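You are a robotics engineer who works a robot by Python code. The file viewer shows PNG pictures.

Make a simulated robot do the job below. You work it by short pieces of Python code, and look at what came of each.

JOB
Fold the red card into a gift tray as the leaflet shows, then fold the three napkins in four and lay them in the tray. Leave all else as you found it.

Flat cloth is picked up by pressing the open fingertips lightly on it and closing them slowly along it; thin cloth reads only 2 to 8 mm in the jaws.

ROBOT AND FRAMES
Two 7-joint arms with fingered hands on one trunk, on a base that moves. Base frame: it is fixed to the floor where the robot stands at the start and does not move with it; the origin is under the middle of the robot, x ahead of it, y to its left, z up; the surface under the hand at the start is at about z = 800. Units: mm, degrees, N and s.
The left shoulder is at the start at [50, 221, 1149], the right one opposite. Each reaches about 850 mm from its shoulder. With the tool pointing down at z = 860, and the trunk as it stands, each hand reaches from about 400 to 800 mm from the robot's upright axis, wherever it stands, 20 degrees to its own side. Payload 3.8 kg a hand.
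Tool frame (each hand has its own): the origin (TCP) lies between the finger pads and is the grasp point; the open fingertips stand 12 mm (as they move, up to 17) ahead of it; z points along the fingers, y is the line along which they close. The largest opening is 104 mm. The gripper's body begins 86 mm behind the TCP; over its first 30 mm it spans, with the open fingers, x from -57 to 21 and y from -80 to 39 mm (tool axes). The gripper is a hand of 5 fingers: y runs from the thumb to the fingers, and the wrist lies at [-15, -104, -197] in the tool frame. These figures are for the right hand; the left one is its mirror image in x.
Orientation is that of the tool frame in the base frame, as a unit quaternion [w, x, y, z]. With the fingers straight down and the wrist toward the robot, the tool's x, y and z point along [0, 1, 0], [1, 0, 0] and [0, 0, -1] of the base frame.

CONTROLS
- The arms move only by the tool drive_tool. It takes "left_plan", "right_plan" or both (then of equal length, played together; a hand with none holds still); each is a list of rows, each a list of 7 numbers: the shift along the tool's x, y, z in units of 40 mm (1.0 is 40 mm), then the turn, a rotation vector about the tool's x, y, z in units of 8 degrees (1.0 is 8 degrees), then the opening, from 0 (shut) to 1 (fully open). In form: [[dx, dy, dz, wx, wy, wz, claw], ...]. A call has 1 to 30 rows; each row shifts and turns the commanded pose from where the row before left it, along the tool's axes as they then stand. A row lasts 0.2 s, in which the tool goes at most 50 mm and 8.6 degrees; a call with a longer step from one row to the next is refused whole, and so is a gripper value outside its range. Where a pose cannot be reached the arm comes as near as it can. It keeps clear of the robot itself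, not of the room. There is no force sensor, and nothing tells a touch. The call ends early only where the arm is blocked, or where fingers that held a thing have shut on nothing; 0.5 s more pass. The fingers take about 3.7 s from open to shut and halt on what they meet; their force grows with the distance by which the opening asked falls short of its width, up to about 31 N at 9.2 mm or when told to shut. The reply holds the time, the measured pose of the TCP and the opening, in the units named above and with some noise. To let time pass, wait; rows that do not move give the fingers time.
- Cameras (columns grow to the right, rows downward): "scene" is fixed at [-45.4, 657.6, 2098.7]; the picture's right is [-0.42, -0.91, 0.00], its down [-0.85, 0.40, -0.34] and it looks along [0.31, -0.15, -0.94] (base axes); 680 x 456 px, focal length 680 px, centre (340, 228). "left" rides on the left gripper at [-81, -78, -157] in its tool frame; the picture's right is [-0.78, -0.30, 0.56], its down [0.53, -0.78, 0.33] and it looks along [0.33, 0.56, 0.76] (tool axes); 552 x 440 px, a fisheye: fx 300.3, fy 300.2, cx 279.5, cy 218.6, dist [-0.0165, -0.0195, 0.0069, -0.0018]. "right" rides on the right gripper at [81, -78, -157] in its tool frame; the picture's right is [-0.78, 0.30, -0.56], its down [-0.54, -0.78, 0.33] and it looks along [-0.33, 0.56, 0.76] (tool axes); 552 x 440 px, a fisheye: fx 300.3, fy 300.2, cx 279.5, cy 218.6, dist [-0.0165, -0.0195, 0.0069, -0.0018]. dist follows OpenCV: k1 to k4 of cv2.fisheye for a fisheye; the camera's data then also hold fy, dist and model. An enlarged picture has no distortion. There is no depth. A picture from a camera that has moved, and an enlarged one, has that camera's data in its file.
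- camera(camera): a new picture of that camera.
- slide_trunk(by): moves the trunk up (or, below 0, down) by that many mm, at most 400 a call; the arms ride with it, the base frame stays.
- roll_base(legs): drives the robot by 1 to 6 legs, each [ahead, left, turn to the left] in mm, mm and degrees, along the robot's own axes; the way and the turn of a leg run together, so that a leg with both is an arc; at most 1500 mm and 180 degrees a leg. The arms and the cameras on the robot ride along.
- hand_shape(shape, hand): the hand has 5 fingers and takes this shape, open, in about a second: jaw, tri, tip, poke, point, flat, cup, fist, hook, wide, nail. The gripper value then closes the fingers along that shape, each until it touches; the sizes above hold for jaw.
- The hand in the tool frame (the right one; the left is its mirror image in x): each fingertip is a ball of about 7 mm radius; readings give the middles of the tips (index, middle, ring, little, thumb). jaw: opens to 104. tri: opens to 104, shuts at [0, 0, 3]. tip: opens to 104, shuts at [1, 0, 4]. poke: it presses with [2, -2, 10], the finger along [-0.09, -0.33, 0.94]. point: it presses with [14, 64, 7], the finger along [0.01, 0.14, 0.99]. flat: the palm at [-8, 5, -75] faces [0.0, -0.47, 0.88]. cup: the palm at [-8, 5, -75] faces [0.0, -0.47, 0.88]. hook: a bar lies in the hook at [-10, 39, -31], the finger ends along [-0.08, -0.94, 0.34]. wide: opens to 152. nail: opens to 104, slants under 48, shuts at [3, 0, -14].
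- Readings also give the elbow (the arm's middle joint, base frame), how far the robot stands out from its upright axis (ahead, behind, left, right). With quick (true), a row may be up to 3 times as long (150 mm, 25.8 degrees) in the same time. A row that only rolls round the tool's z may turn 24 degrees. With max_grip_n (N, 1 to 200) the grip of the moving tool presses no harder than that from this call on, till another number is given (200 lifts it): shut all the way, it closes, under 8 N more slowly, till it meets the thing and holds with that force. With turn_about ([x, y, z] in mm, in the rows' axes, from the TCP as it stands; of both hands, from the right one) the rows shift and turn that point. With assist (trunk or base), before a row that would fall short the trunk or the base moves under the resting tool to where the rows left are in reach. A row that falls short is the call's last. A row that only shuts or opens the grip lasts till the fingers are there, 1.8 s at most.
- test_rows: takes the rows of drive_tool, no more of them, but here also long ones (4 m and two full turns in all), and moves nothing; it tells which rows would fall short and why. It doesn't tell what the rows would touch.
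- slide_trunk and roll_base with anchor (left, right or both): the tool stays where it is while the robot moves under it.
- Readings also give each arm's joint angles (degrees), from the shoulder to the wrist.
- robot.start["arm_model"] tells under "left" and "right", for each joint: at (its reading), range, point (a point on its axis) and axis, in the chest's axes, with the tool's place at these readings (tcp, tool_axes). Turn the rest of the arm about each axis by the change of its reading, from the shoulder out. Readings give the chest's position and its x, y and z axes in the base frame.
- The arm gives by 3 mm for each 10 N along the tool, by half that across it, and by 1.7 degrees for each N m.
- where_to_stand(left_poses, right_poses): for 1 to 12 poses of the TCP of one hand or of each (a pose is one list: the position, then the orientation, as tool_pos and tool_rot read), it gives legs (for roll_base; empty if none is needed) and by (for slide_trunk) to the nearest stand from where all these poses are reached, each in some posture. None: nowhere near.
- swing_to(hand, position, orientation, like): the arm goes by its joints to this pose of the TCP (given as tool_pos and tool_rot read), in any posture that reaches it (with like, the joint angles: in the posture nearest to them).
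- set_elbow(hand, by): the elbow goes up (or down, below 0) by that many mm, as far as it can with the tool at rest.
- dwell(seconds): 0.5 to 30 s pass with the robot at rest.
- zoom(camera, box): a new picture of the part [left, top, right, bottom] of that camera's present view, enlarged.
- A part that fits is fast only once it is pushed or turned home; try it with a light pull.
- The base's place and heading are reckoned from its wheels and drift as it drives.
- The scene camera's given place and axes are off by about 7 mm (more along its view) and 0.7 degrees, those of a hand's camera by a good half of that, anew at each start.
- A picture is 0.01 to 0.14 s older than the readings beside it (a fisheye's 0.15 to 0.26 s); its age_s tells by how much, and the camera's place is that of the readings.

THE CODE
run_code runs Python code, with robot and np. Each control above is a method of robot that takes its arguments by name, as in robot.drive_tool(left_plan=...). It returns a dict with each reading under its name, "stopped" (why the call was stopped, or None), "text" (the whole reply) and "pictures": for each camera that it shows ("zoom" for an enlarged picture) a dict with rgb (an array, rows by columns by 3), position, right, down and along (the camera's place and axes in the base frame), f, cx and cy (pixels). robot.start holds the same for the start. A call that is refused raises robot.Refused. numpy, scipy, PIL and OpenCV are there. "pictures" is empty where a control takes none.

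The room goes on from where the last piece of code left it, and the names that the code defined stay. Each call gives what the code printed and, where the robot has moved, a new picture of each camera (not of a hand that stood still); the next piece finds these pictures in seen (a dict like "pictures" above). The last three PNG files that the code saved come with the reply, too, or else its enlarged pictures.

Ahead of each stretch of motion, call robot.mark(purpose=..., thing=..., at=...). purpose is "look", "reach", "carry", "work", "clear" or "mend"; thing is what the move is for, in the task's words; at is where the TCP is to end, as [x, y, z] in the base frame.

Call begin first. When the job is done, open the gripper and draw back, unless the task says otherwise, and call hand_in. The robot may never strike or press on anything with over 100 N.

Request:
begin()

```text
The code runs in /workdir/runs/start0.
time_s: 0.0
left_tool_pos: [333.9, 375.8, 926.7]
left_tool_rot: [0.0, 0.709, 0.705, -0.002]
left_grip_width: 103.6
left_shape: jaw
left_fingertips: [[-5.8, 57.4, 2.6], [10.5, 59.3, 4.7], [29.0, 59.8, 0.5], [42.9, 57.6, -19.2], [0.4, -58.6, 2.2]]
left_joint angles: [-17.7, 32.2, 45.2, 144.1, 53.8, -93.1, 4.5]
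left_elbow: [-32.9, 393.8, 927.1]
right_tool_pos: [493.7, 40.0, 998.3]
right_tool_rot: [0.0, 0.704, 0.71, 0.001]
right_grip_width: 103.6
right_shape: jaw
right_fingertips: [[5.5, 58.3, 2.7], [-10.7, 58.8, 4.2], [-28.6, 58.9, 0.7], [-42.8, 57.5, -18.7], [0.4, -59.1, 1.8]]
right_joint angles: [87.1, 18.6, -71.9, 106.1, -133.7, 100.0, -104.5]
right_elbow: [332.0, -288.0, 1104.3]
trunk travel left (down, up): [-227.0, 229.0]
robot x, y, heading: [0.3, 1.8, 0.1]
stands out: [570.0, 320.0, 460.0, 350.0]
chest position: [10.6, -0.0, 1154.2]
chest axes: [[0.9903, 0.0, -0.1387], [0.0, 1.0, -0.0001], [0.1387, 0.0001, 0.9903]]
at 0 s; pictures: scene, right, left
```

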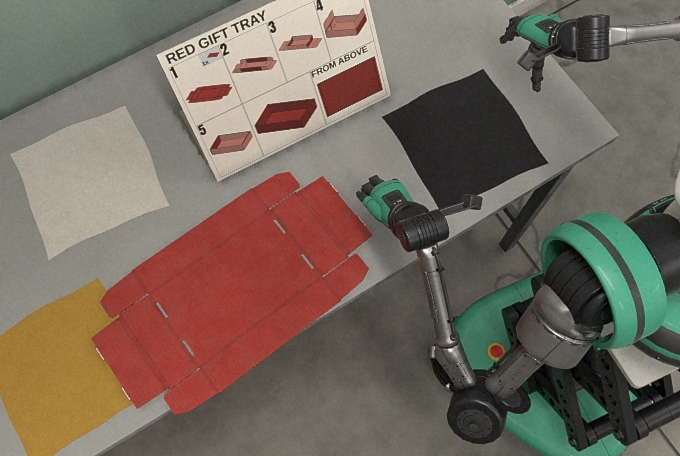

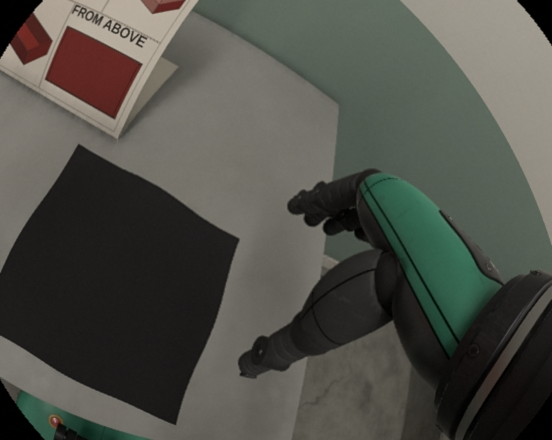

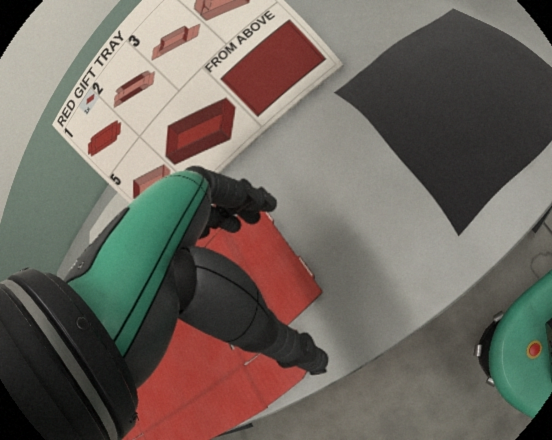

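```python
from PIL import Image
print(robot.start.keys())
print(robot.start['arm_model'])
def zs(cam, box, name):
    r=robot.zoom(camera=cam, box=box)
    p=r['pictures']['zoom']
    Image.fromarray(p['rgb']).save(name)
    print(p['rgb'].shape, {k:v for k,v in p.items() if k!='rgb'})
    return p
z1=zs('scene',[150,0,400,185],'z1.png')
z2=zs('scene',[80,160,390,420],'z2.png')
z3=zs('left',[50,0,350,200],'z3.png')
```

```text
dict_keys(['stopped', 'text', 'time_s', 'left_tool_pos', 'left_tool_rot', 'left_grip_width', 'left_shape', 'left_fingertips', 'left_joint angles', 'left_elbow', 'right_tool_pos', 'right_tool_rot', 'right_grip_width', 'right_shape', 'right_fingertips', 'right_joint angles', 'right_elbow', 'trunk travel left (down, up)', 'robot x, y, heading', 'stands out', 'chest position', 'chest axes', 'pictures', 'arm_model'])
{'left': {'at': [-17.66, 32.17, 45.22, 144.13, 53.84, -93.07, 4.49], 'range': [[-66.0, 170.0], [-23.0, 147.0], [-147.0, 147.0], [2.0, 144.0], [-164.0, 164.0], [-115.0, 115.0], [-172.0, 172.0]], 'point': [[39.7, 152.0, 0.2], [39.7, 221.0, 0.3], [17.3, 267.6, -70.4], [-11.9, 394.3, -230.9], [72.6, 409.6, -163.8], [221.7, 391.8, 1.1], [260.4, 391.5, -37.9]], 'axis': [[0.0, -1.0, -0.0001], [0.9529, 0.0, -0.3032], [0.2566, -0.5325, 0.8066], [0.5627, -0.5962, -0.5727], [-0.6684, 0.0795, -0.7395], [-0.0607, -0.9968, -0.0523], [-0.7044, 0.0057, 0.7098]], 'slides': [False, False, False, False, False, False, False], 'tcp': [351.8, 375.6, -180.1], 'tool_axes': [[0.0051, 1.0, -0.0029], [0.9908, -0.0047, 0.1354], [0.1354, -0.0036, -0.9908]]}, 'right': {'at': [87.11, 18.59, -71.9, 106.12, -133.68, 99.96, -104.5], 'range': [[-66.0, 170.0], [-23.0, 147.0], [-147.0, 147.0], [2.0, 144.0], [-164.0, 164.0], [-115.0, 115.0], [-172.0, 172.0]], 'point': [[39.7,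 -152.2, 0.2], [39.7, -221.2, 0.2], [122.7, -249.1, -4.0], [325.6, -287.6, -5.0], [359.6, -189.2, 27.3], [369.2, 23.6, 93.4], [408.1, 24.0, 54.6]], 'axis': [[0.0, -1.0, -0.0001], [-0.0502, 0.0001, -0.9987], [0.9466, -0.3188, -0.0476], [-0.0512, -0.2945, 0.9543], [0.0428, 0.954, 0.2967], [-0.6863, 0.2439, -0.6852], [0.7077, 0.0067, -0.7064]], 'slides': [False, False, False, False, False, False, False], 'tcp': [500.1, 39.8, -87.2], 'tool_axes': [[-0.0095, 1.0, -0.0001], [0.9901, 0.0094, 0.1401], [0.1401, 0.0013, -0.9901]]}}
(456, 680, 3) {'position': array([ -45.4,  657.6, 2098.7]), 'right': array([-0.4235, -0.9059,  0.    ]), 'down': array([-0.8506,  0.3977, -0.344 ]), 'along': array([ 0.3116, -0.1457, -0.939 ]), 'f': 1675.3, 'cx': 500.2, 'cy': 562.0, 'age_s': 0.084}
(456, 680, 3) {'position': array([ -45.4,  657.6, 2098.7]), 'right': array([-0.4235, -0.9059,  0.    ]), 'down': array([-0.8506,  0.3977, -0.344 ]), 'along': array([ 0.3116, -0.1457, -0.939 ]), 'f': 1192.0, 'cx': 524.2, 'cy': 119.3, 'age_s': 0.084}
(552, 552, 3) {'position': array([ 255.5,  295.1, 1084.5]), 'right': array([-0.3001, -0.7773, -0.5529]), 'down': array([-0.7758,  0.5362, -0.3328]), 'along': array([ 0.5552,  0.329 , -0.7639]), 'f': 320.3, 'cx': 455.0, 'cy': 502.9, 'age_s': 0.184}
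at 0 s; pictures: z1.png, z2.png, z3.png
```

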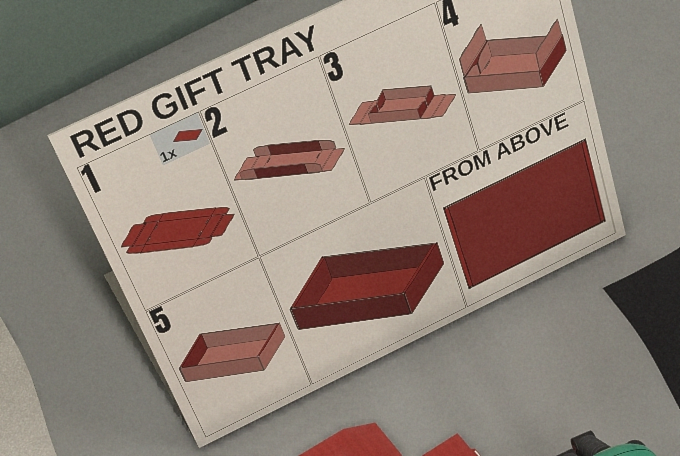

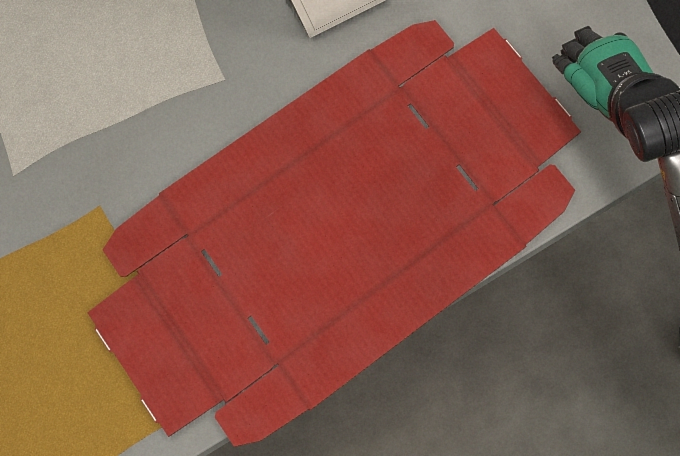

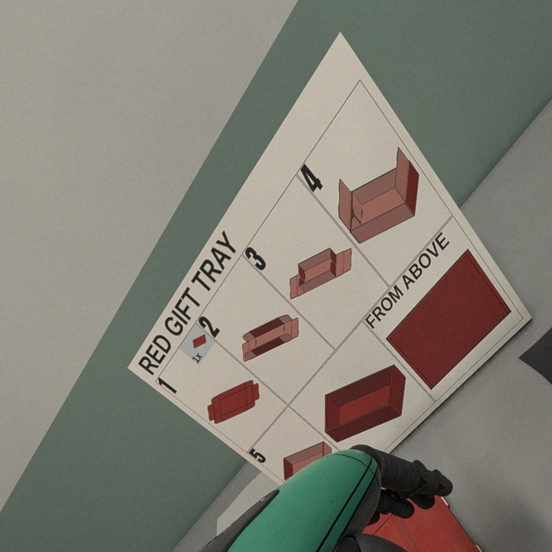

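```python
z1=zs('scene',[225,35,330,95],'z1.png')
z2=zs('scene',[300,0,400,60],'z2.png')
z3=zs('scene',[195,85,325,170],'z3.png')
```

```text
(456, 680, 3) {'position': array([ -45.4,  657.6, 2098.7]), 'right': array([-0.4235, -0.9059,  0.    ]), 'down': array([-0.8506,  0.3977, -0.344 ]), 'along': array([ 0.3116, -0.1457, -0.939 ]), 'f': 4401.6, 'cx': 744.8, 'cy': 1283.6, 'age_s': 0.084}
(456, 680, 3) {'position': array([ -45.4,  657.6, 2098.7]), 'right': array([-0.4235, -0.9059,  0.    ]), 'down': array([-0.8506,  0.3977, -0.344 ]), 'along': array([ 0.3116, -0.1457, -0.939 ]), 'f': 4621.7, 'cx': 272.0, 'cy': 1550.4, 'age_s': 0.084}
(456, 680, 3) {'position': array([ -45.4,  657.6, 2098.7]), 'right': array([-0.4235, -0.9059,  0.    ]), 'down': array([-0.8506,  0.3977, -0.344 ]), 'along': array([ 0.3116, -0.1457, -0.939 ]), 'f': 3555.1, 'cx': 758.5, 'cy': 753.7, 'age_s': 0.084}
at 0 s; pictures: z1.png, z2.png, z3.png
```

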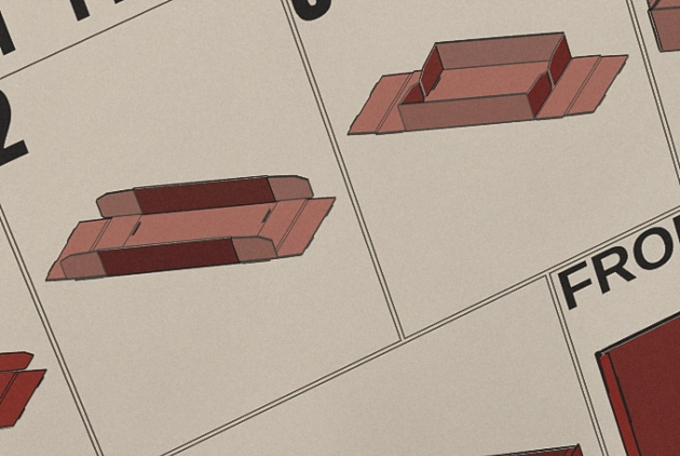

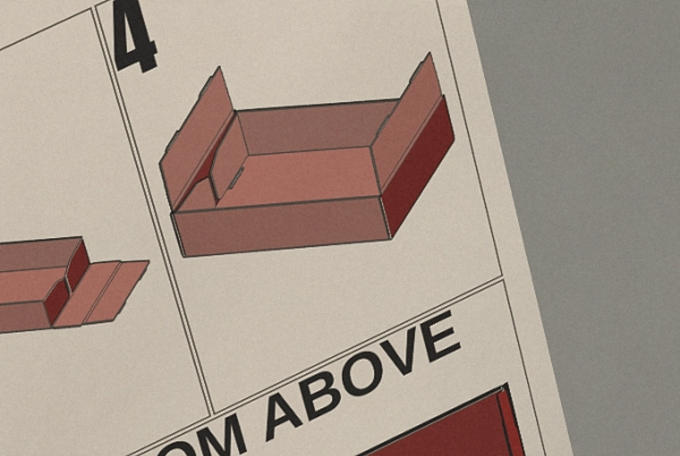

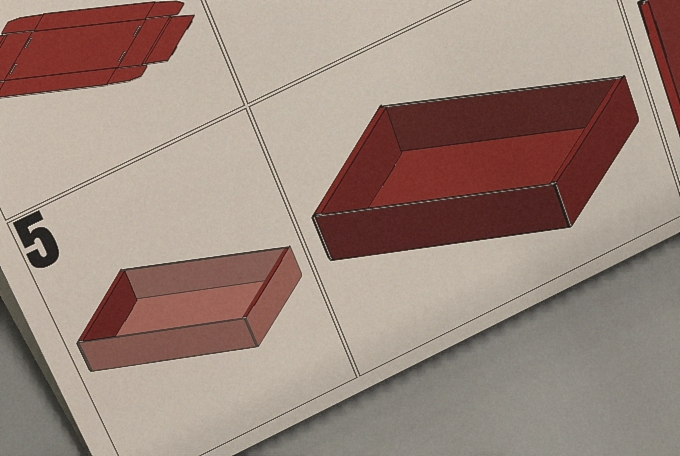

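```python
import cv2
from scipy.spatial.transform import Rotation as Rot
def proj(p,P):
    P=np.atleast_2d(np.asarray(P,float))
    d=P-np.asarray(p['position'])
    x=d@np.asarray(p['right']); y=d@np.asarray(p['down']); z=d@np.asarray(p['along'])
    if p.get('dist') is not None and 'fish' in str(p.get('model','')):
        r=np.hypot(x,y); th=np.arctan2(r,z); k=p['dist']
        td=th*(1+k[0]*th**2+k[1]*th**4+k[2]*th**6+k[3]*th**8)
        s=td/np.maximum(r,1e-9)
        return np.c_[p['cx']+p['f']*x*s, p['cy']+p.get('fy',p['f'])*y*s]
    return np.c_[p['cx']+p['f']*x/z, p['cy']+p['f']*y/z]
def ray(p,uv):
    u,v=uv
    x=(u-p['cx'])/p['f']; y=(v-p['cy'])/p.get('fy',p['f'])
    if p.get('dist') is not None and 'fish' in str(p.get('model','')):
        td=np.hypot(x,y); k=p['dist']; th=td
        for _ in range(20):
            th=td/(1+k[0]*th**2+k[1]*th**4+k[2]*th**6+k[3]*th**8)
        s=np.sin(th)/max(td,1e-9); d=np.array([x*s,y*s,np.cos(th)])
    else:
        d=np.array([x,y,1.]); d/=np.linalg.norm(d)
    return d[0]*np.asarray(p['right'])+d[1]*np.asarray(p['down'])+d[2]*np.asarray(p['along'])
def hit(p,uv,z=800):
    d=ray(p,uv); o=np.asarray(p['position']); return o+d*(z-o[2])/d[2]
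def topview(p,xr,yr,z=800,s=1.0,grid=50,name=None):
    # picture: up = +x, left = +y
    H=int((xr[1]-xr[0])*s); W=int((yr[1]-yr[0])*s)
    X=xr[1]-(np.arange(H)+.5)/s; Y=yr[1]-(np.arange(W)+.5)/s
    XX,YY=np.meshgrid(X,Y,indexing='ij')
    uv=proj(p,np.c_[XX.ravel(),YY.ravel(),np.full(XX.size,z)]).astype(np.float32)
    im=cv2.remap(np.ascontiguousarray(p['rgb']),uv[:,0].reshape(H,W),uv[:,1].reshape(H,W),cv2.INTER_CUBIC)
    if grid:
        o=im.copy()
        for x in range(int(np.ceil(xr[0]/grid))*grid,int(xr[1])+1,grid):
            r=int((xr[1]-x)*s); cv2.line(o,(0,r),(W,r),(0,255,255),1); cv2.putText(im,str(x),(2,r-2),0,0.4,(255,255,0),1);cv2.putText(o,str(x),(2,r-2),0,0.4,(255,255,0),1)
        for y in range(int(np.ceil(yr[0]/grid))*grid,int(yr[1])+1,grid):
            c=int((yr[1]-y)*s); cv2.line(o,(c,0),(c,H),(0,255,255),1); cv2.putText(im,str(y),(c+2,12),0,0.4,(255,255,0),1);cv2.putText(o,str(y),(c+2,12),0,0.4,(255,255,0),1)
        im=cv2.addWeighted(im,0.75,o,0.25,0)
    if name: Image.fromarray(im).save(name)
    return im
S0=robot.start['pictures']
for k,p in S0.items(): print(k,{a:b for a,b in p.items() if a!='rgb'})
topview(S0['scene'],(100,1000),(-200,1400),s=0.9,grid=100,name='t1.png')
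topview(S0['left'],(100,900),(-200,800),s=0.9,grid=100,name='t2.png')
topview(S0['right'],(100,900),(-200,800),s=0.9,grid=100,name='t3.png')
```

```text
scene {'position': array([ -45.4,  657.6, 2098.7]), 'right': array([-0.4235, -0.9059,  0.    ]), 'down': array([-0.8506,  0.3977, -0.344 ]), 'along': array([ 0.3116, -0.1457, -0.939 ]), 'f': 679.7, 'cx': 340.0, 'cy': 228.0, 'age_s': 0.084}
right {'position': array([ 414.5,  120.4, 1155.7]), 'right': array([ 0.3028, -0.7736,  0.5566]), 'down': array([-0.7704, -0.5425, -0.3349]), 'along': array([ 0.5611, -0.3274, -0.7603]), 'f': 300.3, 'cx': 279.5, 'cy': 218.6, 'fy': 300.2, 'dist': array([-0.0165, -0.0195,  0.0069, -0.0018]), 'model': 'fisheye', 'age_s': 0.249}
left {'position': array([ 255.5,  295.1, 1084.5]), 'right': array([-0.3001, -0.7773, -0.5529]), 'down': array([-0.7758,  0.5362, -0.3328]), 'along': array([ 0.5552,  0.329 , -0.7639]), 'f': 300.3, 'cx': 279.5, 'cy': 218.6, 'fy': 300.2, 'dist': array([-0.0165, -0.0195,  0.0069, -0.0018]), 'model': 'fisheye', 'age_s': 0.184}
at 0 s; pictures: t1.png, t2.png, t3.png
```

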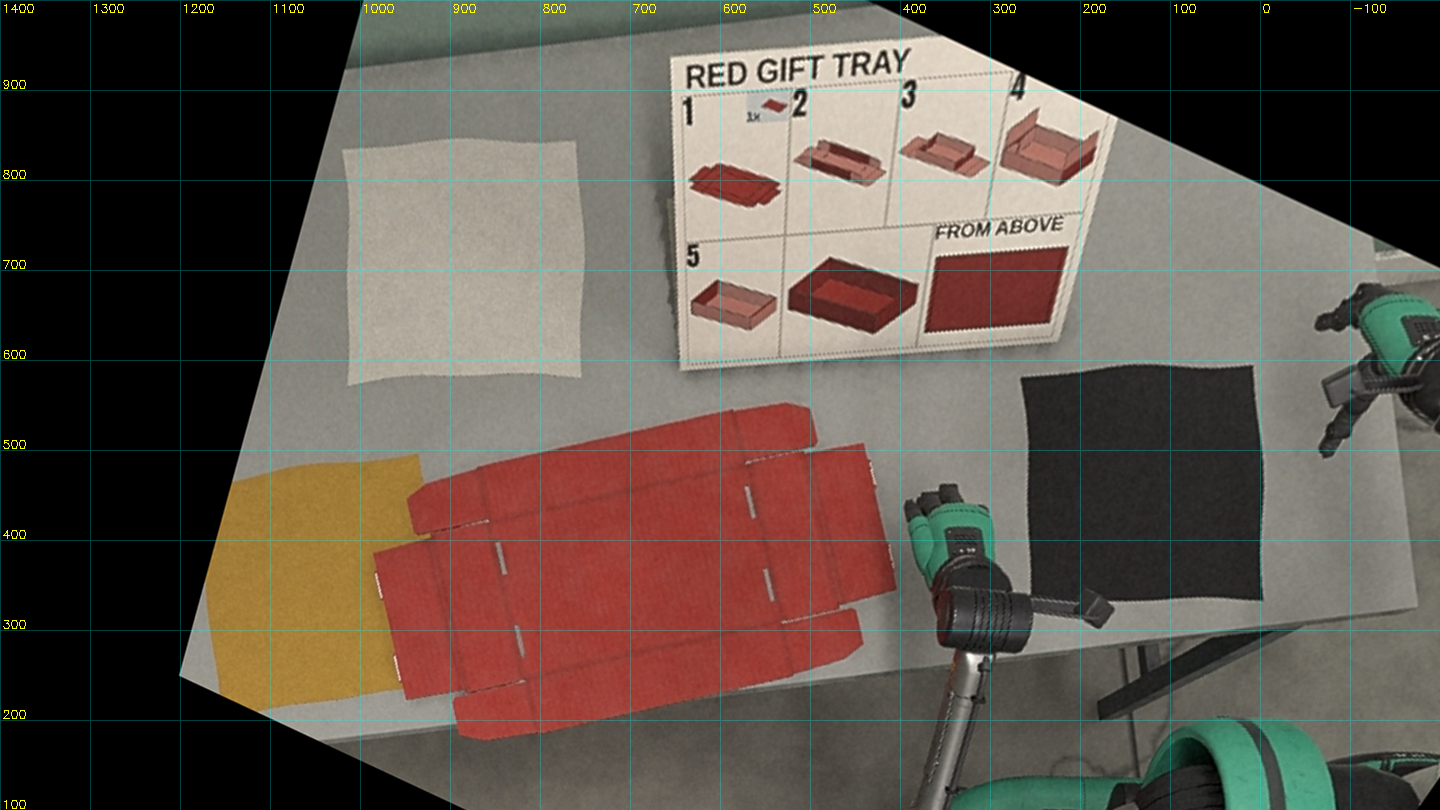

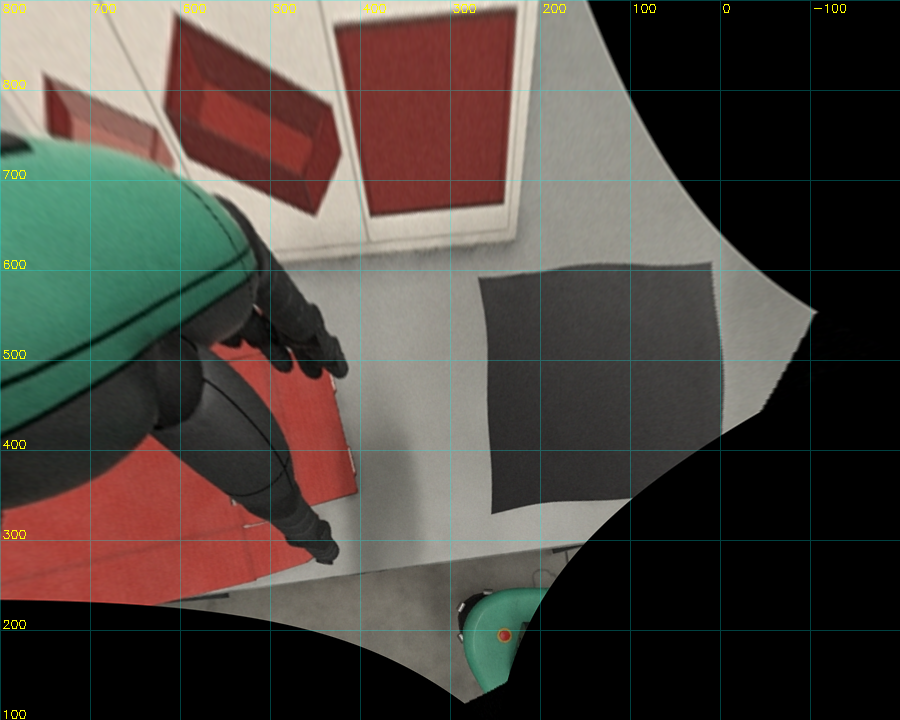

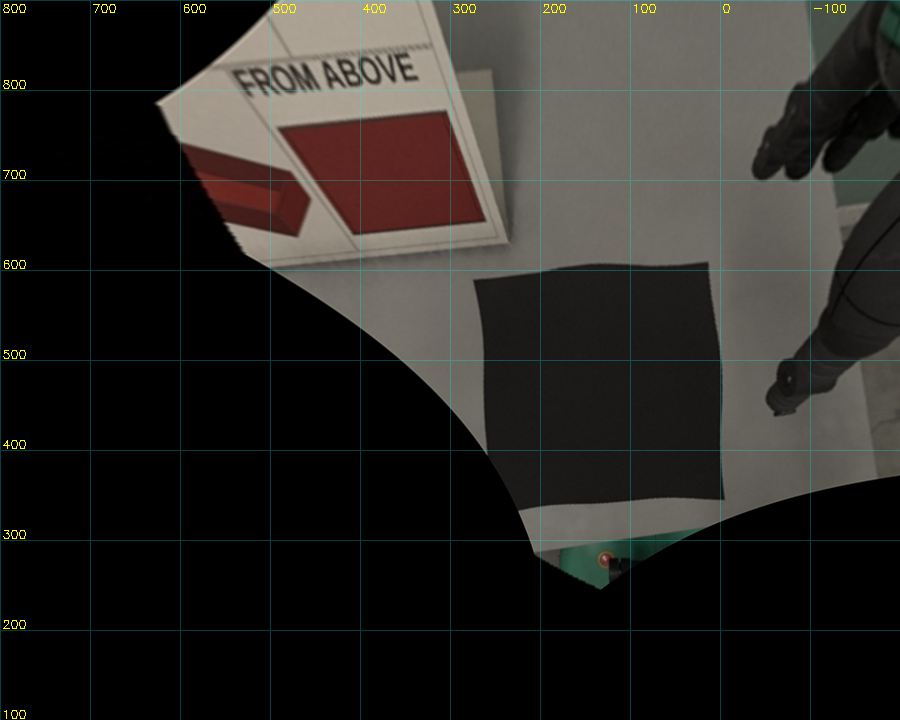

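```python
zA=zs('scene',[240,160,390,315],'z1.png')
zB=zs('scene',[80,265,230,420],'z2.png')
zC=zs('scene',[80,160,390,420],'z3.png')
topview(zA,(220,580),(380,700),s=3,grid=50,name='z1.png')
topview(zB,(160,520),(720,1020),s=3,grid=50,name='z2.png')
topview(zC,(160,580),(380,1020),s=2,grid=0,name='z3.png')
```

```text
(456, 680, 3) {'position': array([ -45.4,  657.6, 2098.7]), 'right': array([-0.4235, -0.9059,  0.    ]), 'down': array([-0.8506,  0.3977, -0.344 ]), 'along': array([ 0.3116, -0.1457, -0.939 ]), 'f': 1999.5, 'cx': 413.5, 'cy': 200.1, 'age_s': 0.084}
(456, 680, 3) {'position': array([ -45.4,  657.6, 2098.7]), 'right': array([-0.4235, -0.9059,  0.    ]), 'down': array([-0.8506,  0.3977, -0.344 ]), 'along': array([ 0.3116, -0.1457, -0.939 ]), 'f': 1999.5, 'cx': 884.3, 'cy': -108.9, 'age_s': 0.084}
(456, 680, 3) {'position': array([ -45.4,  657.6, 2098.7]), 'right': array([-0.4235, -0.9059,  0.    ]), 'down': array([-0.8506,  0.3977, -0.344 ]), 'along': array([ 0.3116, -0.1457, -0.939 ]), 'f': 1192.0, 'cx': 524.2, 'cy': 119.3, 'age_s': 0.084}
at 0 s; pictures: z1.png, z2.png, z3.png
```

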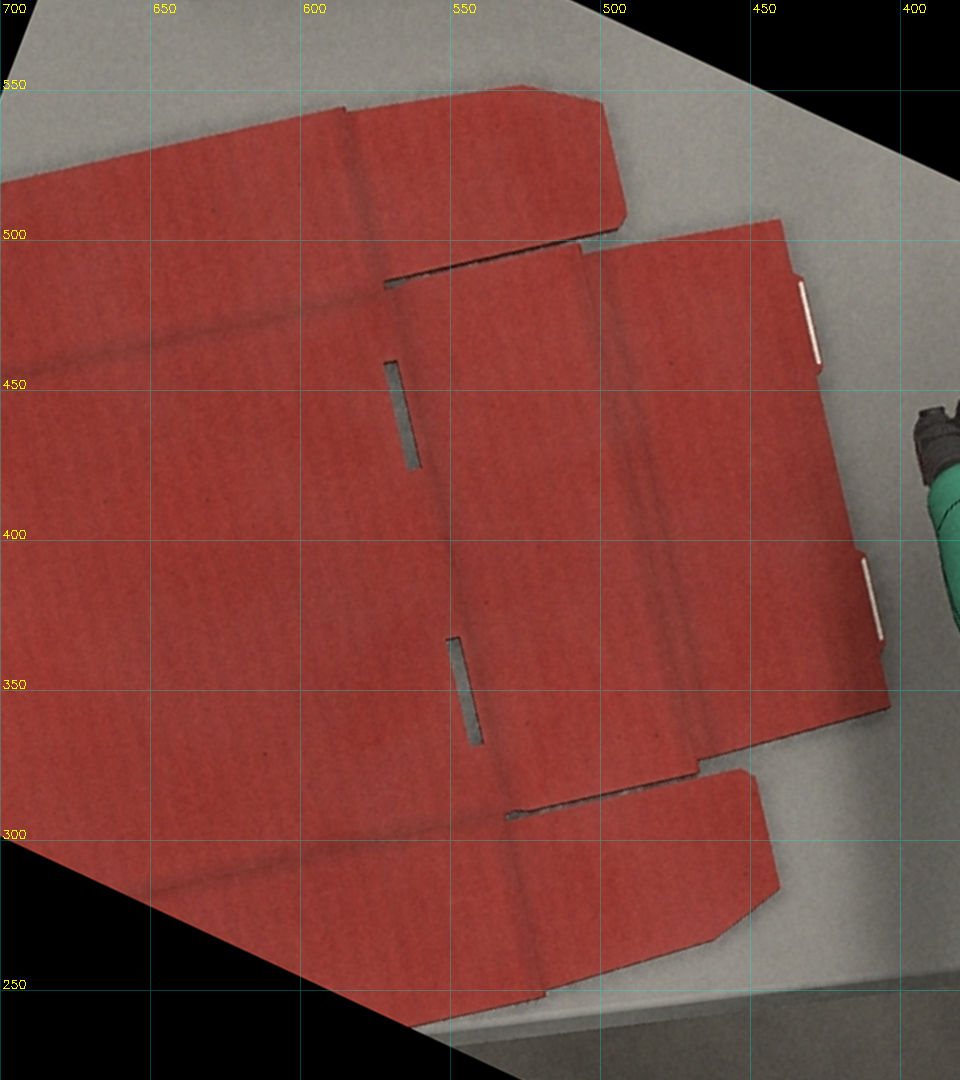

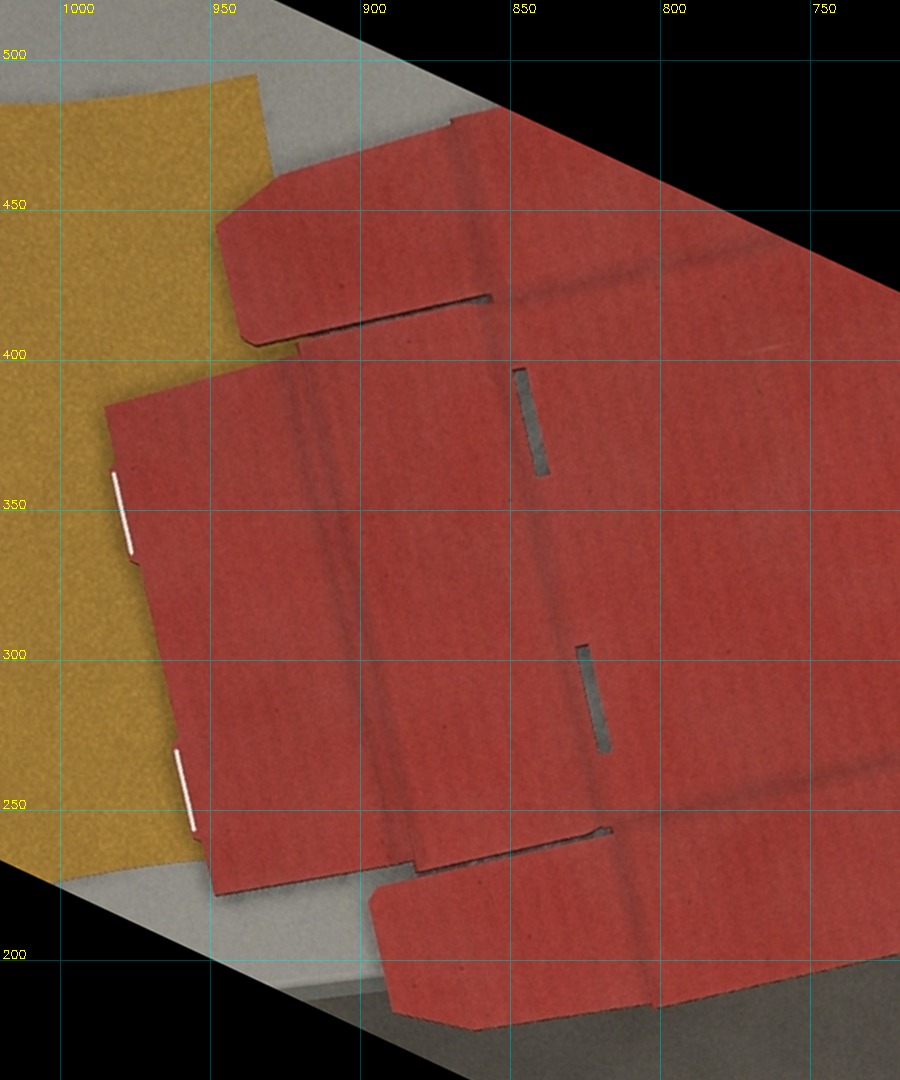

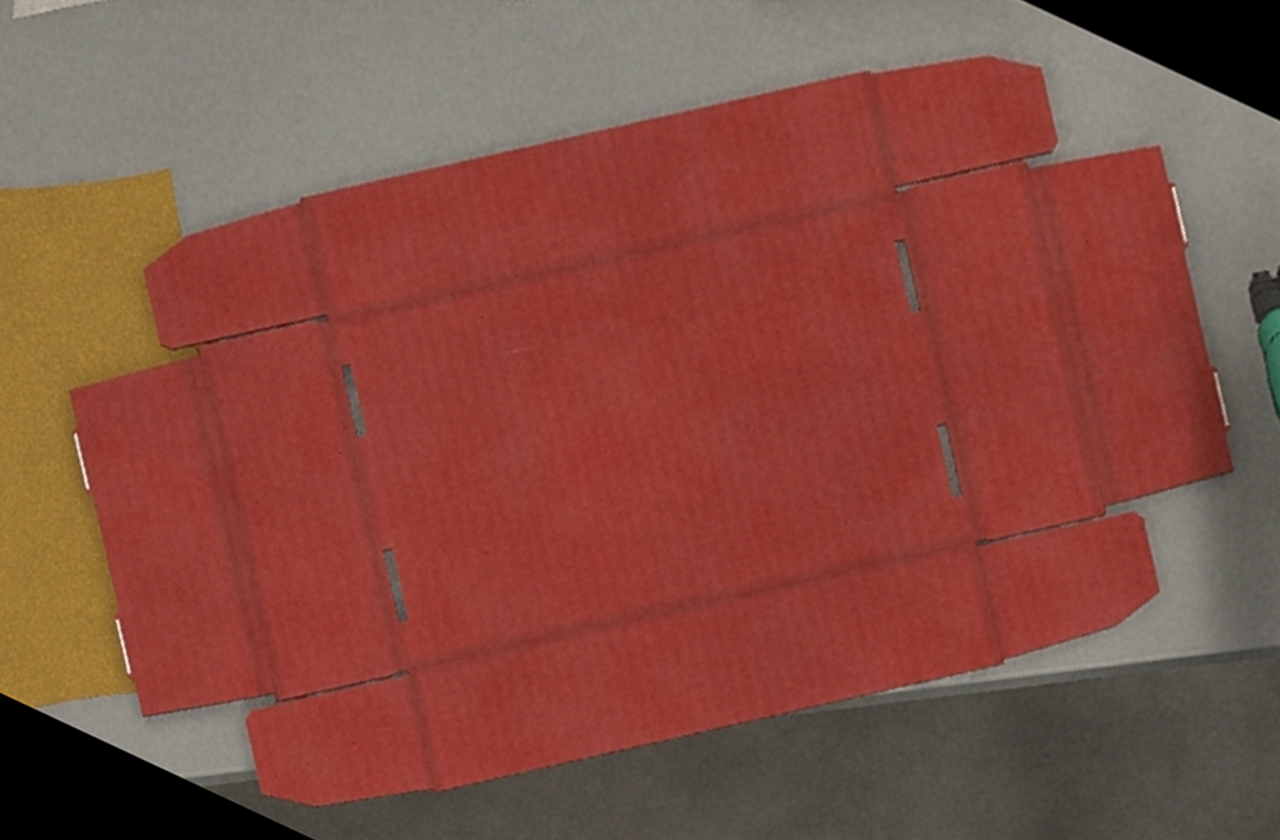

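```python
zL=zs('left',[230,200,350,320],'z1.png')
zL2=zs('left',[170,310,330,440],'z2.png')
zD=zs('scene',[85,270,175,330],'z3.png')
```

```text
(552, 552, 3) {'position': array([ 255.5,  295.1, 1084.5]), 'right': array([-0.3001, -0.7773, -0.5529]), 'down': array([-0.7758,  0.5362, -0.3328]), 'along': array([ 0.5552,  0.329 , -0.7639]), 'f': 1304.7, 'cx': 225.9, 'cy': 82.5, 'age_s': 0.184}
(552, 552, 3) {'position': array([ 255.5,  295.1, 1084.5]), 'right': array([-0.3001, -0.7773, -0.5529]), 'down': array([-0.7758,  0.5362, -0.3328]), 'along': array([ 0.5552,  0.329 , -0.7639]), 'f': 779.5, 'cx': 384.3, 'cy': -236.1, 'age_s': 0.184}
(456, 680, 3) {'position': array([ -45.4,  657.6, 2098.7]), 'right': array([-0.4235, -0.9059,  0.    ]), 'down': array([-0.8506,  0.3977, -0.344 ]), 'along': array([ 0.3116, -0.1457, -0.939 ]), 'f': 5135.2, 'cx': 1926.7, 'cy': -316.0, 'age_s': 0.084}
at 0 s; pictures: z1.png, z2.png, z3.png
```

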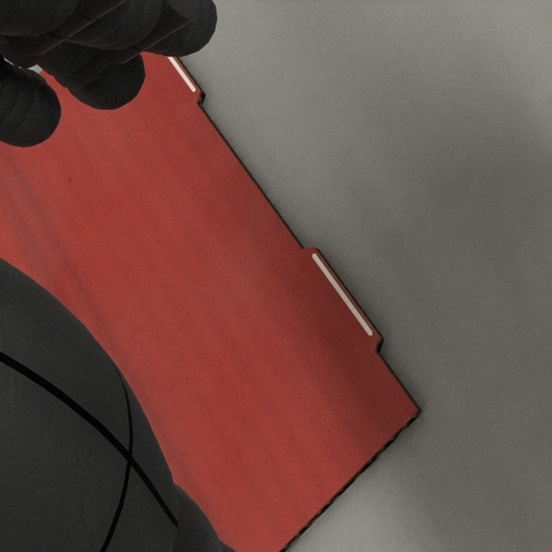

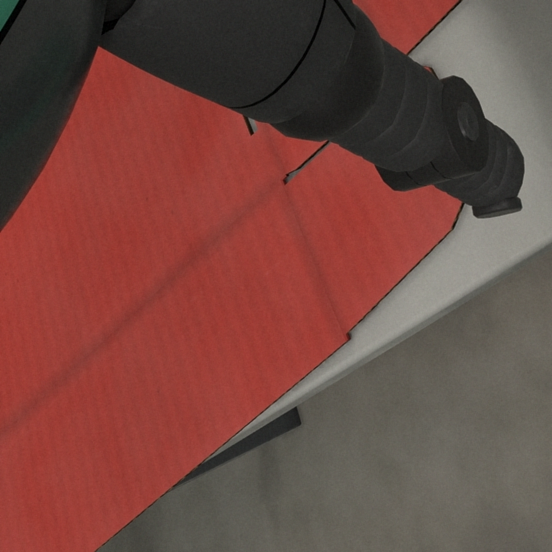

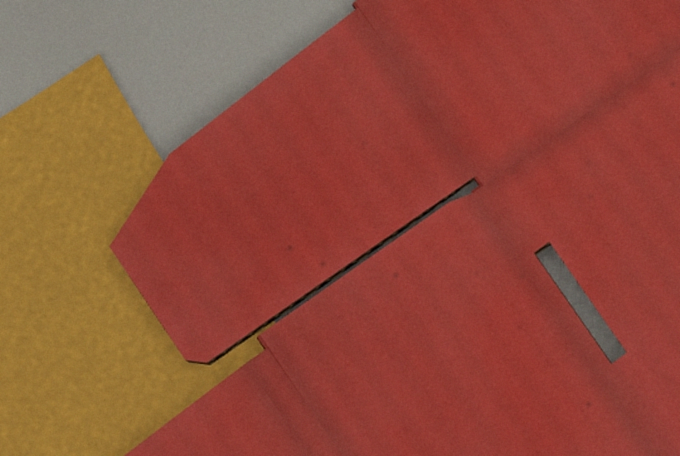

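```python
topview(zL,(320,480),(380,500),s=5,grid=20,name='z1.png',z=802)
topview(zL2,(220,380),(440,680),s=4,grid=20,name='z2.png',z=802)
topview(zA,(220,480),(380,620),s=4,grid=20,name='z3.png',z=802)
```

```text
at 0 s; pictures: z1.png, z2.png, z3.png
```

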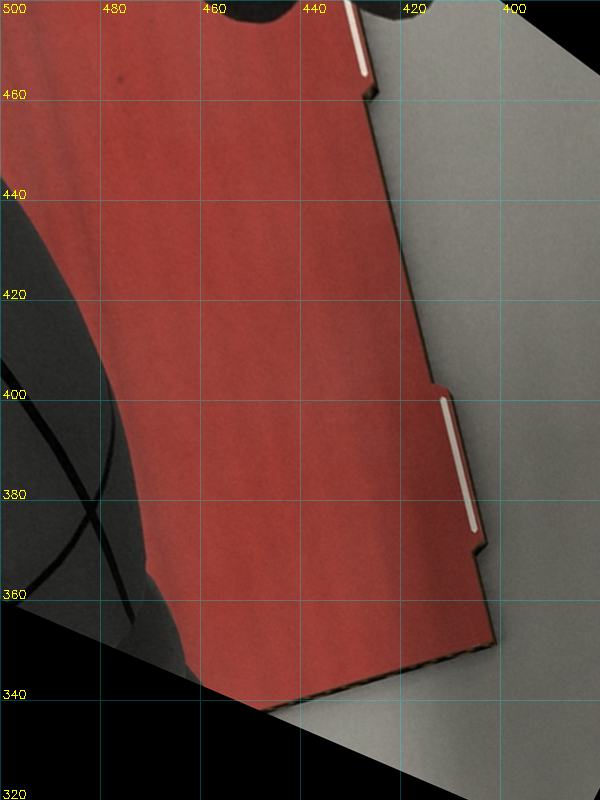

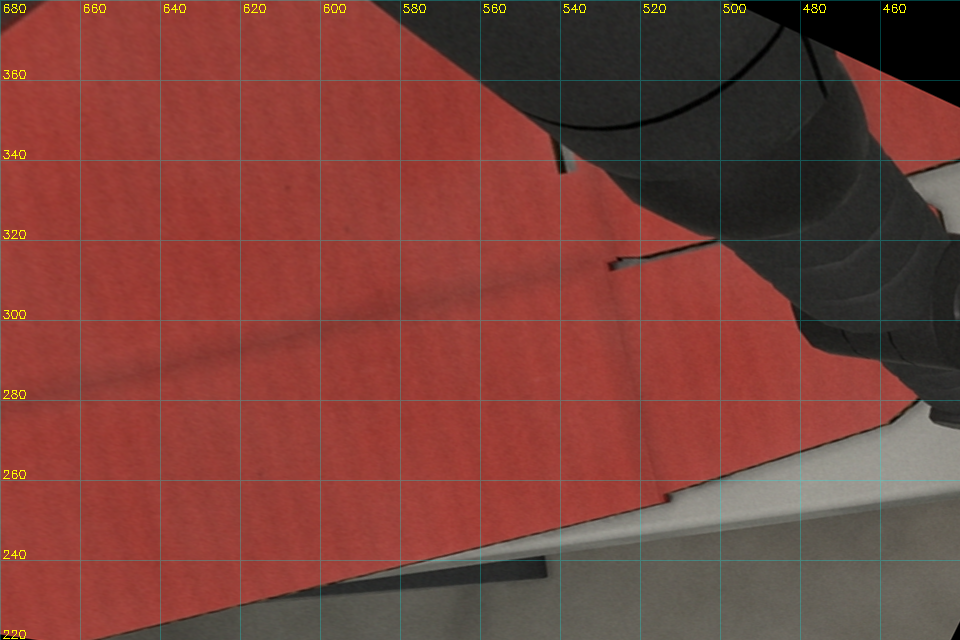

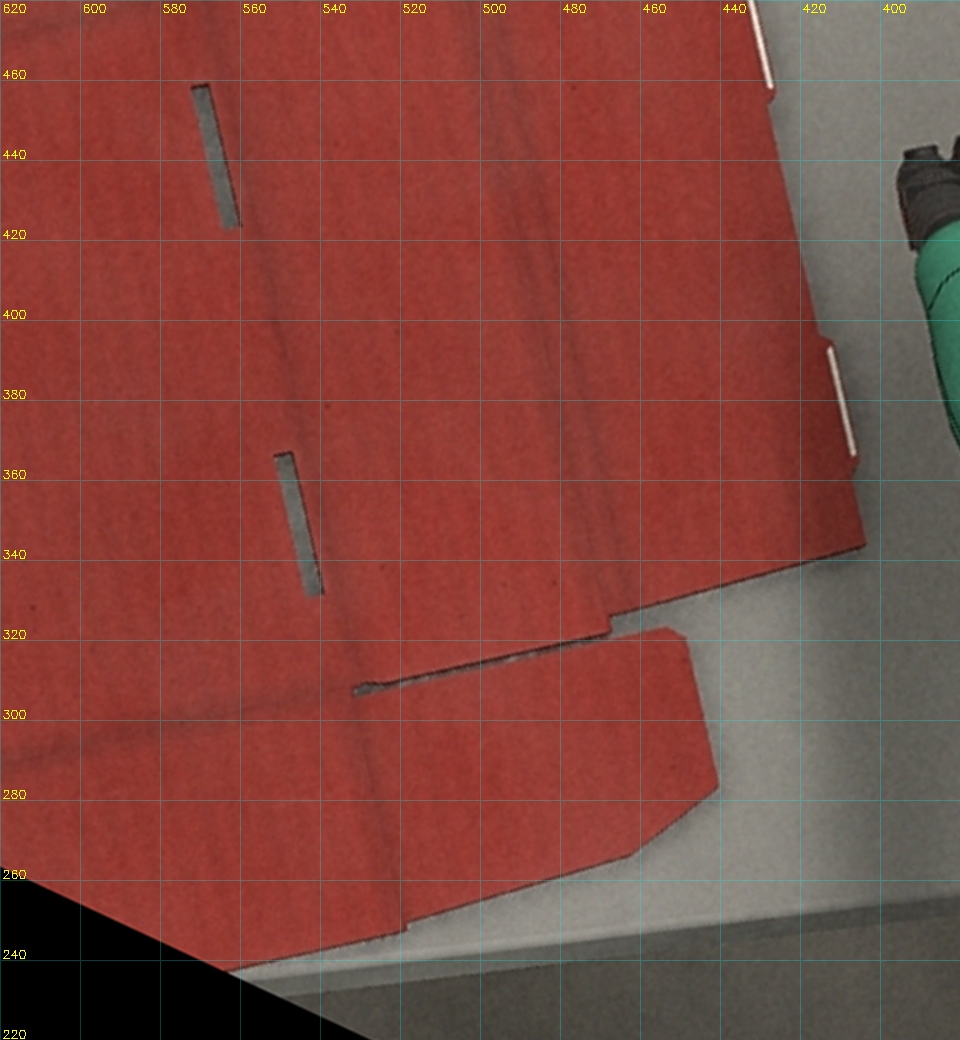

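```python
_=zs('right',[275,160,385,250],'z1.png')
_=zs('right',[225,310,315,400],'z2.png')
_=zs('scene',[490,5,580,100],'z3.png')
```

```text
(552, 552, 3) {'position': array([ 414.5,  120.4, 1155.7]), 'right': array([ 0.3028, -0.7736,  0.5566]), 'down': array([-0.7704, -0.5425, -0.3349]), 'along': array([ 0.5611, -0.3274, -0.7603]), 'f': 1423.4, 'cx': 21.4, 'cy': 345.1, 'age_s': 0.249}
(552, 552, 3) {'position': array([ 414.5,  120.4, 1155.7]), 'right': array([ 0.3028, -0.7736,  0.5566]), 'down': array([-0.7704, -0.5425, -0.3349]), 'along': array([ 0.5611, -0.3274, -0.7603]), 'f': 1402.4, 'cx': 328.4, 'cy': -441.9, 'age_s': 0.249}
(456, 680, 3) {'position': array([ -45.4,  657.6, 2098.7]), 'right': array([-0.4235, -0.9059,  0.    ]), 'down': array([-0.8506,  0.3977, -0.344 ]), 'along': array([ 0.3116, -0.1457, -0.939 ]), 'f': 3262.3, 'cx': -596.0, 'cy': 1070.4, 'age_s': 0.084}
at 0 s; pictures: z1.png, z2.png, z3.png
```

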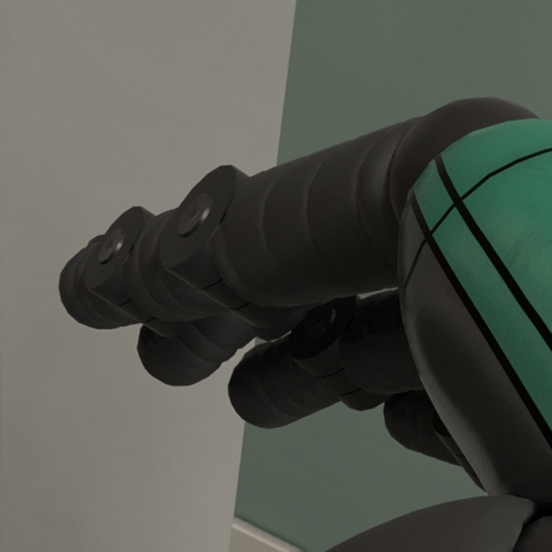

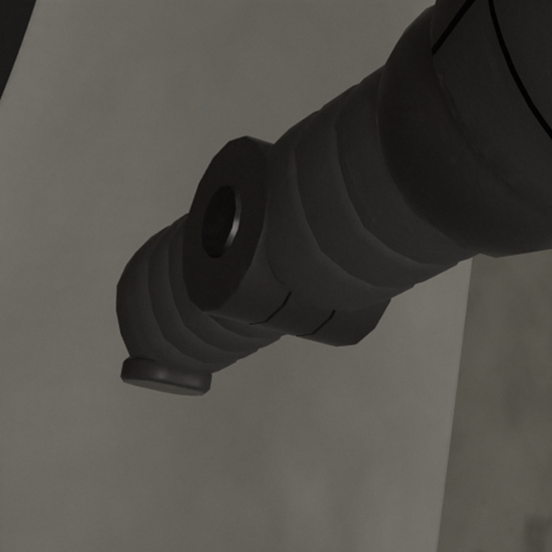

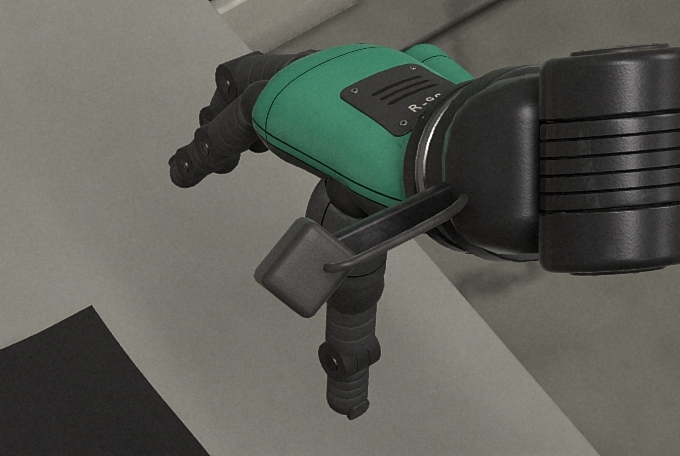

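```python
from scipy.optimize import least_squares
AM=robot.start['arm_model']
def q2R(q): return Rot.from_quat([q[1],q[2],q[3],q[0]]).as_matrix()
def R2q(R):
    q=Rot.from_matrix(R).as_quat(); return [float(q[3]),float(q[0]),float(q[1]),float(q[2])]
def rotv(v,deg):
    v=np.asarray(v,float); return Rot.from_rotvec(v/np.linalg.norm(v)*np.radians(deg)).as_matrix()
def fk(h,q,full=False):
    m=AM[h]; R=np.eye(3); t=np.zeros(3); pts=[]
    for i in range(7):
        p=np.array(m['point'][i]); pts.append(R@p+t)
        Ri=rotv(m['axis'][i],q[i]-m['at'][i])
        t=R@(p-Ri@p)+t; R=R@Ri
    P=R@np.array(m['tcp'])+t; T=R@np.array(m['tool_axes']).T
    return (P,T,pts) if full else (P,T)
st=robot.start
for h in ['left','right']:
    C=np.array(st['chest axes']).T; c=np.array(st['chest position'])
    P,T,pts=fk(h,st[h+'_joint angles'],True)
    print(h,c+C@P,st[h+'_tool_pos']); print(np.round(C@T,3)); print(np.round(q2R(st[h+'_tool_rot']),3))
    print([np.round(c+C@p) for p in pts])
    print('j7 axis in tool',T.T@np.array(AM[h]['axis'][6]), 'wrist',T.T@(pts[5]-P))
def down(yaw=0,pitch=0,roll=0):
    # yaw: heading of tool y; pitch>0: fingers point ahead (toward tool y); roll about heading
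    R0=np.array([[0,1,0],[1,0,0],[0,0,-1.]]).T
    return rotv([0,0,1],yaw)@rotv([1,0,0],roll)@rotv([0,1,0],-pitch)@R0
print(down(0,30))
c0=np.array([372.,691.]); a0=12.7
def cardP(X,Y,Z,c=c0,a=a0):
    ca,sa=np.cos(np.radians(a)),np.sin(np.radians(a))
    return np.array([c[0]+ca*X-sa*Y,c[1]+sa*X+ca*Y,Z])
L=[list(cardP(0,60,812))+R2q(down(a0-30)), list(cardP(0,280,812))+R2q(down(a0-90,20)), list(cardP(0,140,850))+R2q(down(a0-90,0))]
Rr=[list(cardP(155,0,812))+R2q(down(a0,-20)), list(cardP(0,-280,812))+R2q(down(a0+90,20)), list(cardP(0,-140,850))+R2q(down(a0+90,0)),list(cardP(-155,0,800))+R2q(down(a0,30))]
r=robot.where_to_stand(left_poses=L,right_poses=Rr); print(r['text'])
```

```text
left [333.8113377  375.79740423 926.65106998] [333.9, 375.8, 926.7]
[[ 0.004  1.    -0.005]
 [ 1.    -0.004 -0.003]
 [-0.003 -0.005 -1.   ]]
[[ 0.006  1.    -0.003]
 [ 1.    -0.006 -0.003]
 [-0.003 -0.003 -1.   ]]
[array([  50.,  152., 1149.]), array([  50.,  221., 1149.]), array([  18.,  268., 1082.]), array([-33., 394., 927.]), array([ 60., 410., 982.]), array([ 230.,  392., 1124.]), array([ 263.,  392., 1080.])]
j7 axis in tool [ 7.66191834e-04 -6.03167743e-01 -7.97663098e-01] wrist [  15.01100959 -104.44474184 -197.20681862]
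right [493.91097509  39.48813139 998.37387799] [493.7, 40.0, 998.3]
[[-0.008  1.     0.001]
 [ 1.     0.008  0.001]
 [ 0.     0.001 -1.   ]]
[[-0.008  1.     0.001]
 [ 1.     0.008  0.001]
 [ 0.001  0.001 -1.   ]]
[array([  50., -152., 1149.]), array([  50., -221., 1149.]), array([ 132., -249., 1133.]), array([ 332., -288., 1104.]), array([ 371., -189., 1131.]), array([ 389.,   24., 1195.]), array([ 422.,   24., 1152.])]
j7 axis in tool [0.00116036 0.60188488 0.79849192] wrist [ -14.97451 -104.45431 -197.17221]
[[ 0.         0.8660254  0.5      ]
 [ 1.         0.         0.       ]
 [ 0.         0.5       -0.8660254]]
legs: [[-75.0, 675.0, 0.0], [0.0, 0.0, 15.0]]
by: 0.0
at 0 s; pictures: scene
```

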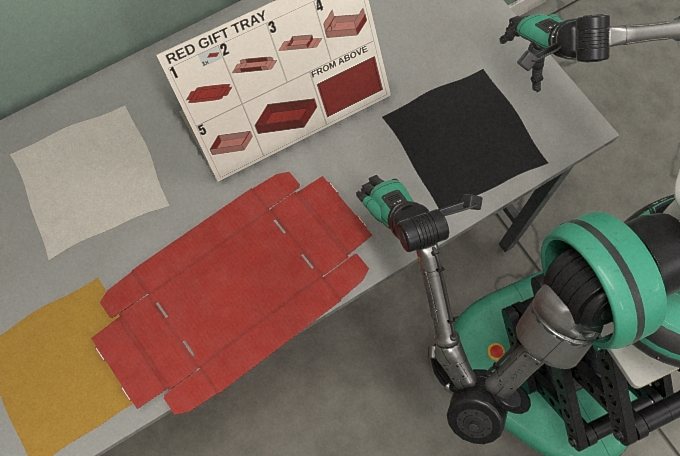

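```python
def _rod(k,th):
    K=np.array([[0,-k[2],k[1]],[k[2],0,-k[0]],[-k[1],k[0],0]])
    return np.eye(3)+np.sin(th)*K+(1-np.cos(th))*K@K
AMn={h:dict(p=np.array(AM[h]['point']),a=np.array(AM[h]['axis'])/np.linalg.norm(AM[h]['axis'],axis=1)[:,None],at=np.array(AM[h]['at']),rg=np.array(AM[h]['range']),tcp=np.array(AM[h]['tcp']),T=np.array(AM[h]['tool_axes']).T) for h in AM}
def fkJ(h,q):
    m=AMn[h]; R=np.eye(3); t=np.zeros(3); ps=[];ax=[]
    for i in range(7):
        p=m['p'][i]; ps.append(R@p+t); ax.append(R@m['a'][i])
        Ri=_rod(m['a'][i],np.radians(q[i]-m['at'][i]))
        t=R@(p-Ri@p)+t; R=R@Ri
    P=R@m['tcp']+t; T=R@m['T']; ps=np.array(ps); ax=np.array(ax)
    J=np.vstack([np.cross(ax,P-ps).T/300,ax.T])
    return P,T,J,ps
def ik(h,P,T,q0,it=80,centre=0.15):
    q=np.array(q0,float); rg=AMn[h]['rg']; mid=rg.mean(1); hw=(rg[:,1]-rg[:,0])/2
    for k in range(it):
        p,t,J,ps=fkJ(h,q)
        e=np.r_[(P-p)/300,Rot.from_matrix(T@t.T).as_rotvec()]
        Jp=J.T@np.linalg.inv(J@J.T+1e-3*np.eye(6))
        dq=Jp@e
        if k<it-15:
            g=-((q-mid)/hw)**5*centre
            dq+=(np.eye(7)-Jp@J)@g
        n=np.abs(dq).max()
        if n>0.3: dq*=0.3/n
        q=np.clip(q+np.degrees(dq),rg[:,0],rg[:,1])
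    p,t,J,ps=fkJ(h,q)
    err=np.linalg.norm(P-p)+np.degrees(np.linalg.norm(Rot.from_matrix(T@t.T).as_rotvec()))
    return q,err,np.minimum(q-rg[:,0],rg[:,1]-q).min(),ps
seedsL=[[20,40,-20,100,-30,40,0],[40,60,-60,100,60,-60,0],[20,40,0,100,90,-60,-60],[60,40,-70,100,-120,80,100]]
def best(h,P,T,cpos,C):
    out=[]
    for s in [st[h+'_joint angles'],[20,50,30*(1 if h=='left' else -1),100,0,-40,0],[20,50,30*(1 if h=='left' else -1),100,0,40,0]]:
        q,e,m,ps=ik(h,C.T@(P-cpos),C.T@T,s)
        out.append((m if e<2 else -e,q,cpos+C@ps[3]))
    return max(out,key=lambda o:o[0])
C0=np.array(st['chest axes']).T
tests={'hold':('left',[0,40,812],down(-30)),'far':('right',[155,0,812],down(0,-20)),'farup':('right',[60,0,860],down(0,-20)),
 'near':('right',[-155,0,800],down(0,30)),'nearL':('left',[-155,60,800],down(0,45)),'endR':('right',[0,-280,812],down(90,20)),'endRup':('right',[0,-140,850],down(90,0)),
 'endR_fing':('right',[0,-280,812],down(-90,-20)),'ear':('right',[90,-200,840],down(0,0)),'earn':('right',[-90,-200,840],down(0,0))}
for dz in [0,100,200]:
  for D in [450,520,600]:
    s=''
    for n,(h,P,T) in tests.items():
        m,q,el=best(h,np.array(P)+[D,0,0],T,np.array([10.6,0,1154.2+dz]),C0)
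        s+=f'{n}:{m:.0f} '
    print(dz,D,s)
```

```text
0 450 hold:25 far:31 farup:41 near:13 nearL:15 endR:44 endRup:40 endR_fing:25 ear:33 earn:-27 
0 520 hold:40 far:-19 farup:37 near:18 nearL:5 endR:37 endRup:54 endR_fing:28 ear:39 earn:10 
0 600 hold:45 far:-93 farup:16 near:26 nearL:15 endR:-14 endRup:46 endR_fing:31 ear:47 earn:26 
100 450 hold:36 far:24 farup:42 near:31 nearL:27 endR:45 endRup:49 endR_fing:35 ear:43 earn:9 
100 520 hold:45 far:-44 farup:33 near:35 nearL:19 endR:35 endRup:59 endR_fing:37 ear:48 earn:21 
100 600 hold:39 far:-106 farup:-17 near:35 nearL:11 endR:-49 endRup:40 endR_fing:40 ear:41 earn:36 
200 450 hold:41 far:-25 farup:36 near:38 nearL:29 endR:32 endRup:59 endR_fing:38 ear:47 earn:27 
200 520 hold:38 far:-76 farup:24 near:35 nearL:24 endR:-35 endRup:56 endR_fing:46 ear:42 earn:37 
200 600 hold:31 far:-150 farup:-50 near:31 nearL:21 endR:-90 endRup:-22 endR_fing:15 ear:20 earn:49
at 0 s; pictures: none, as the robot has not moved
```

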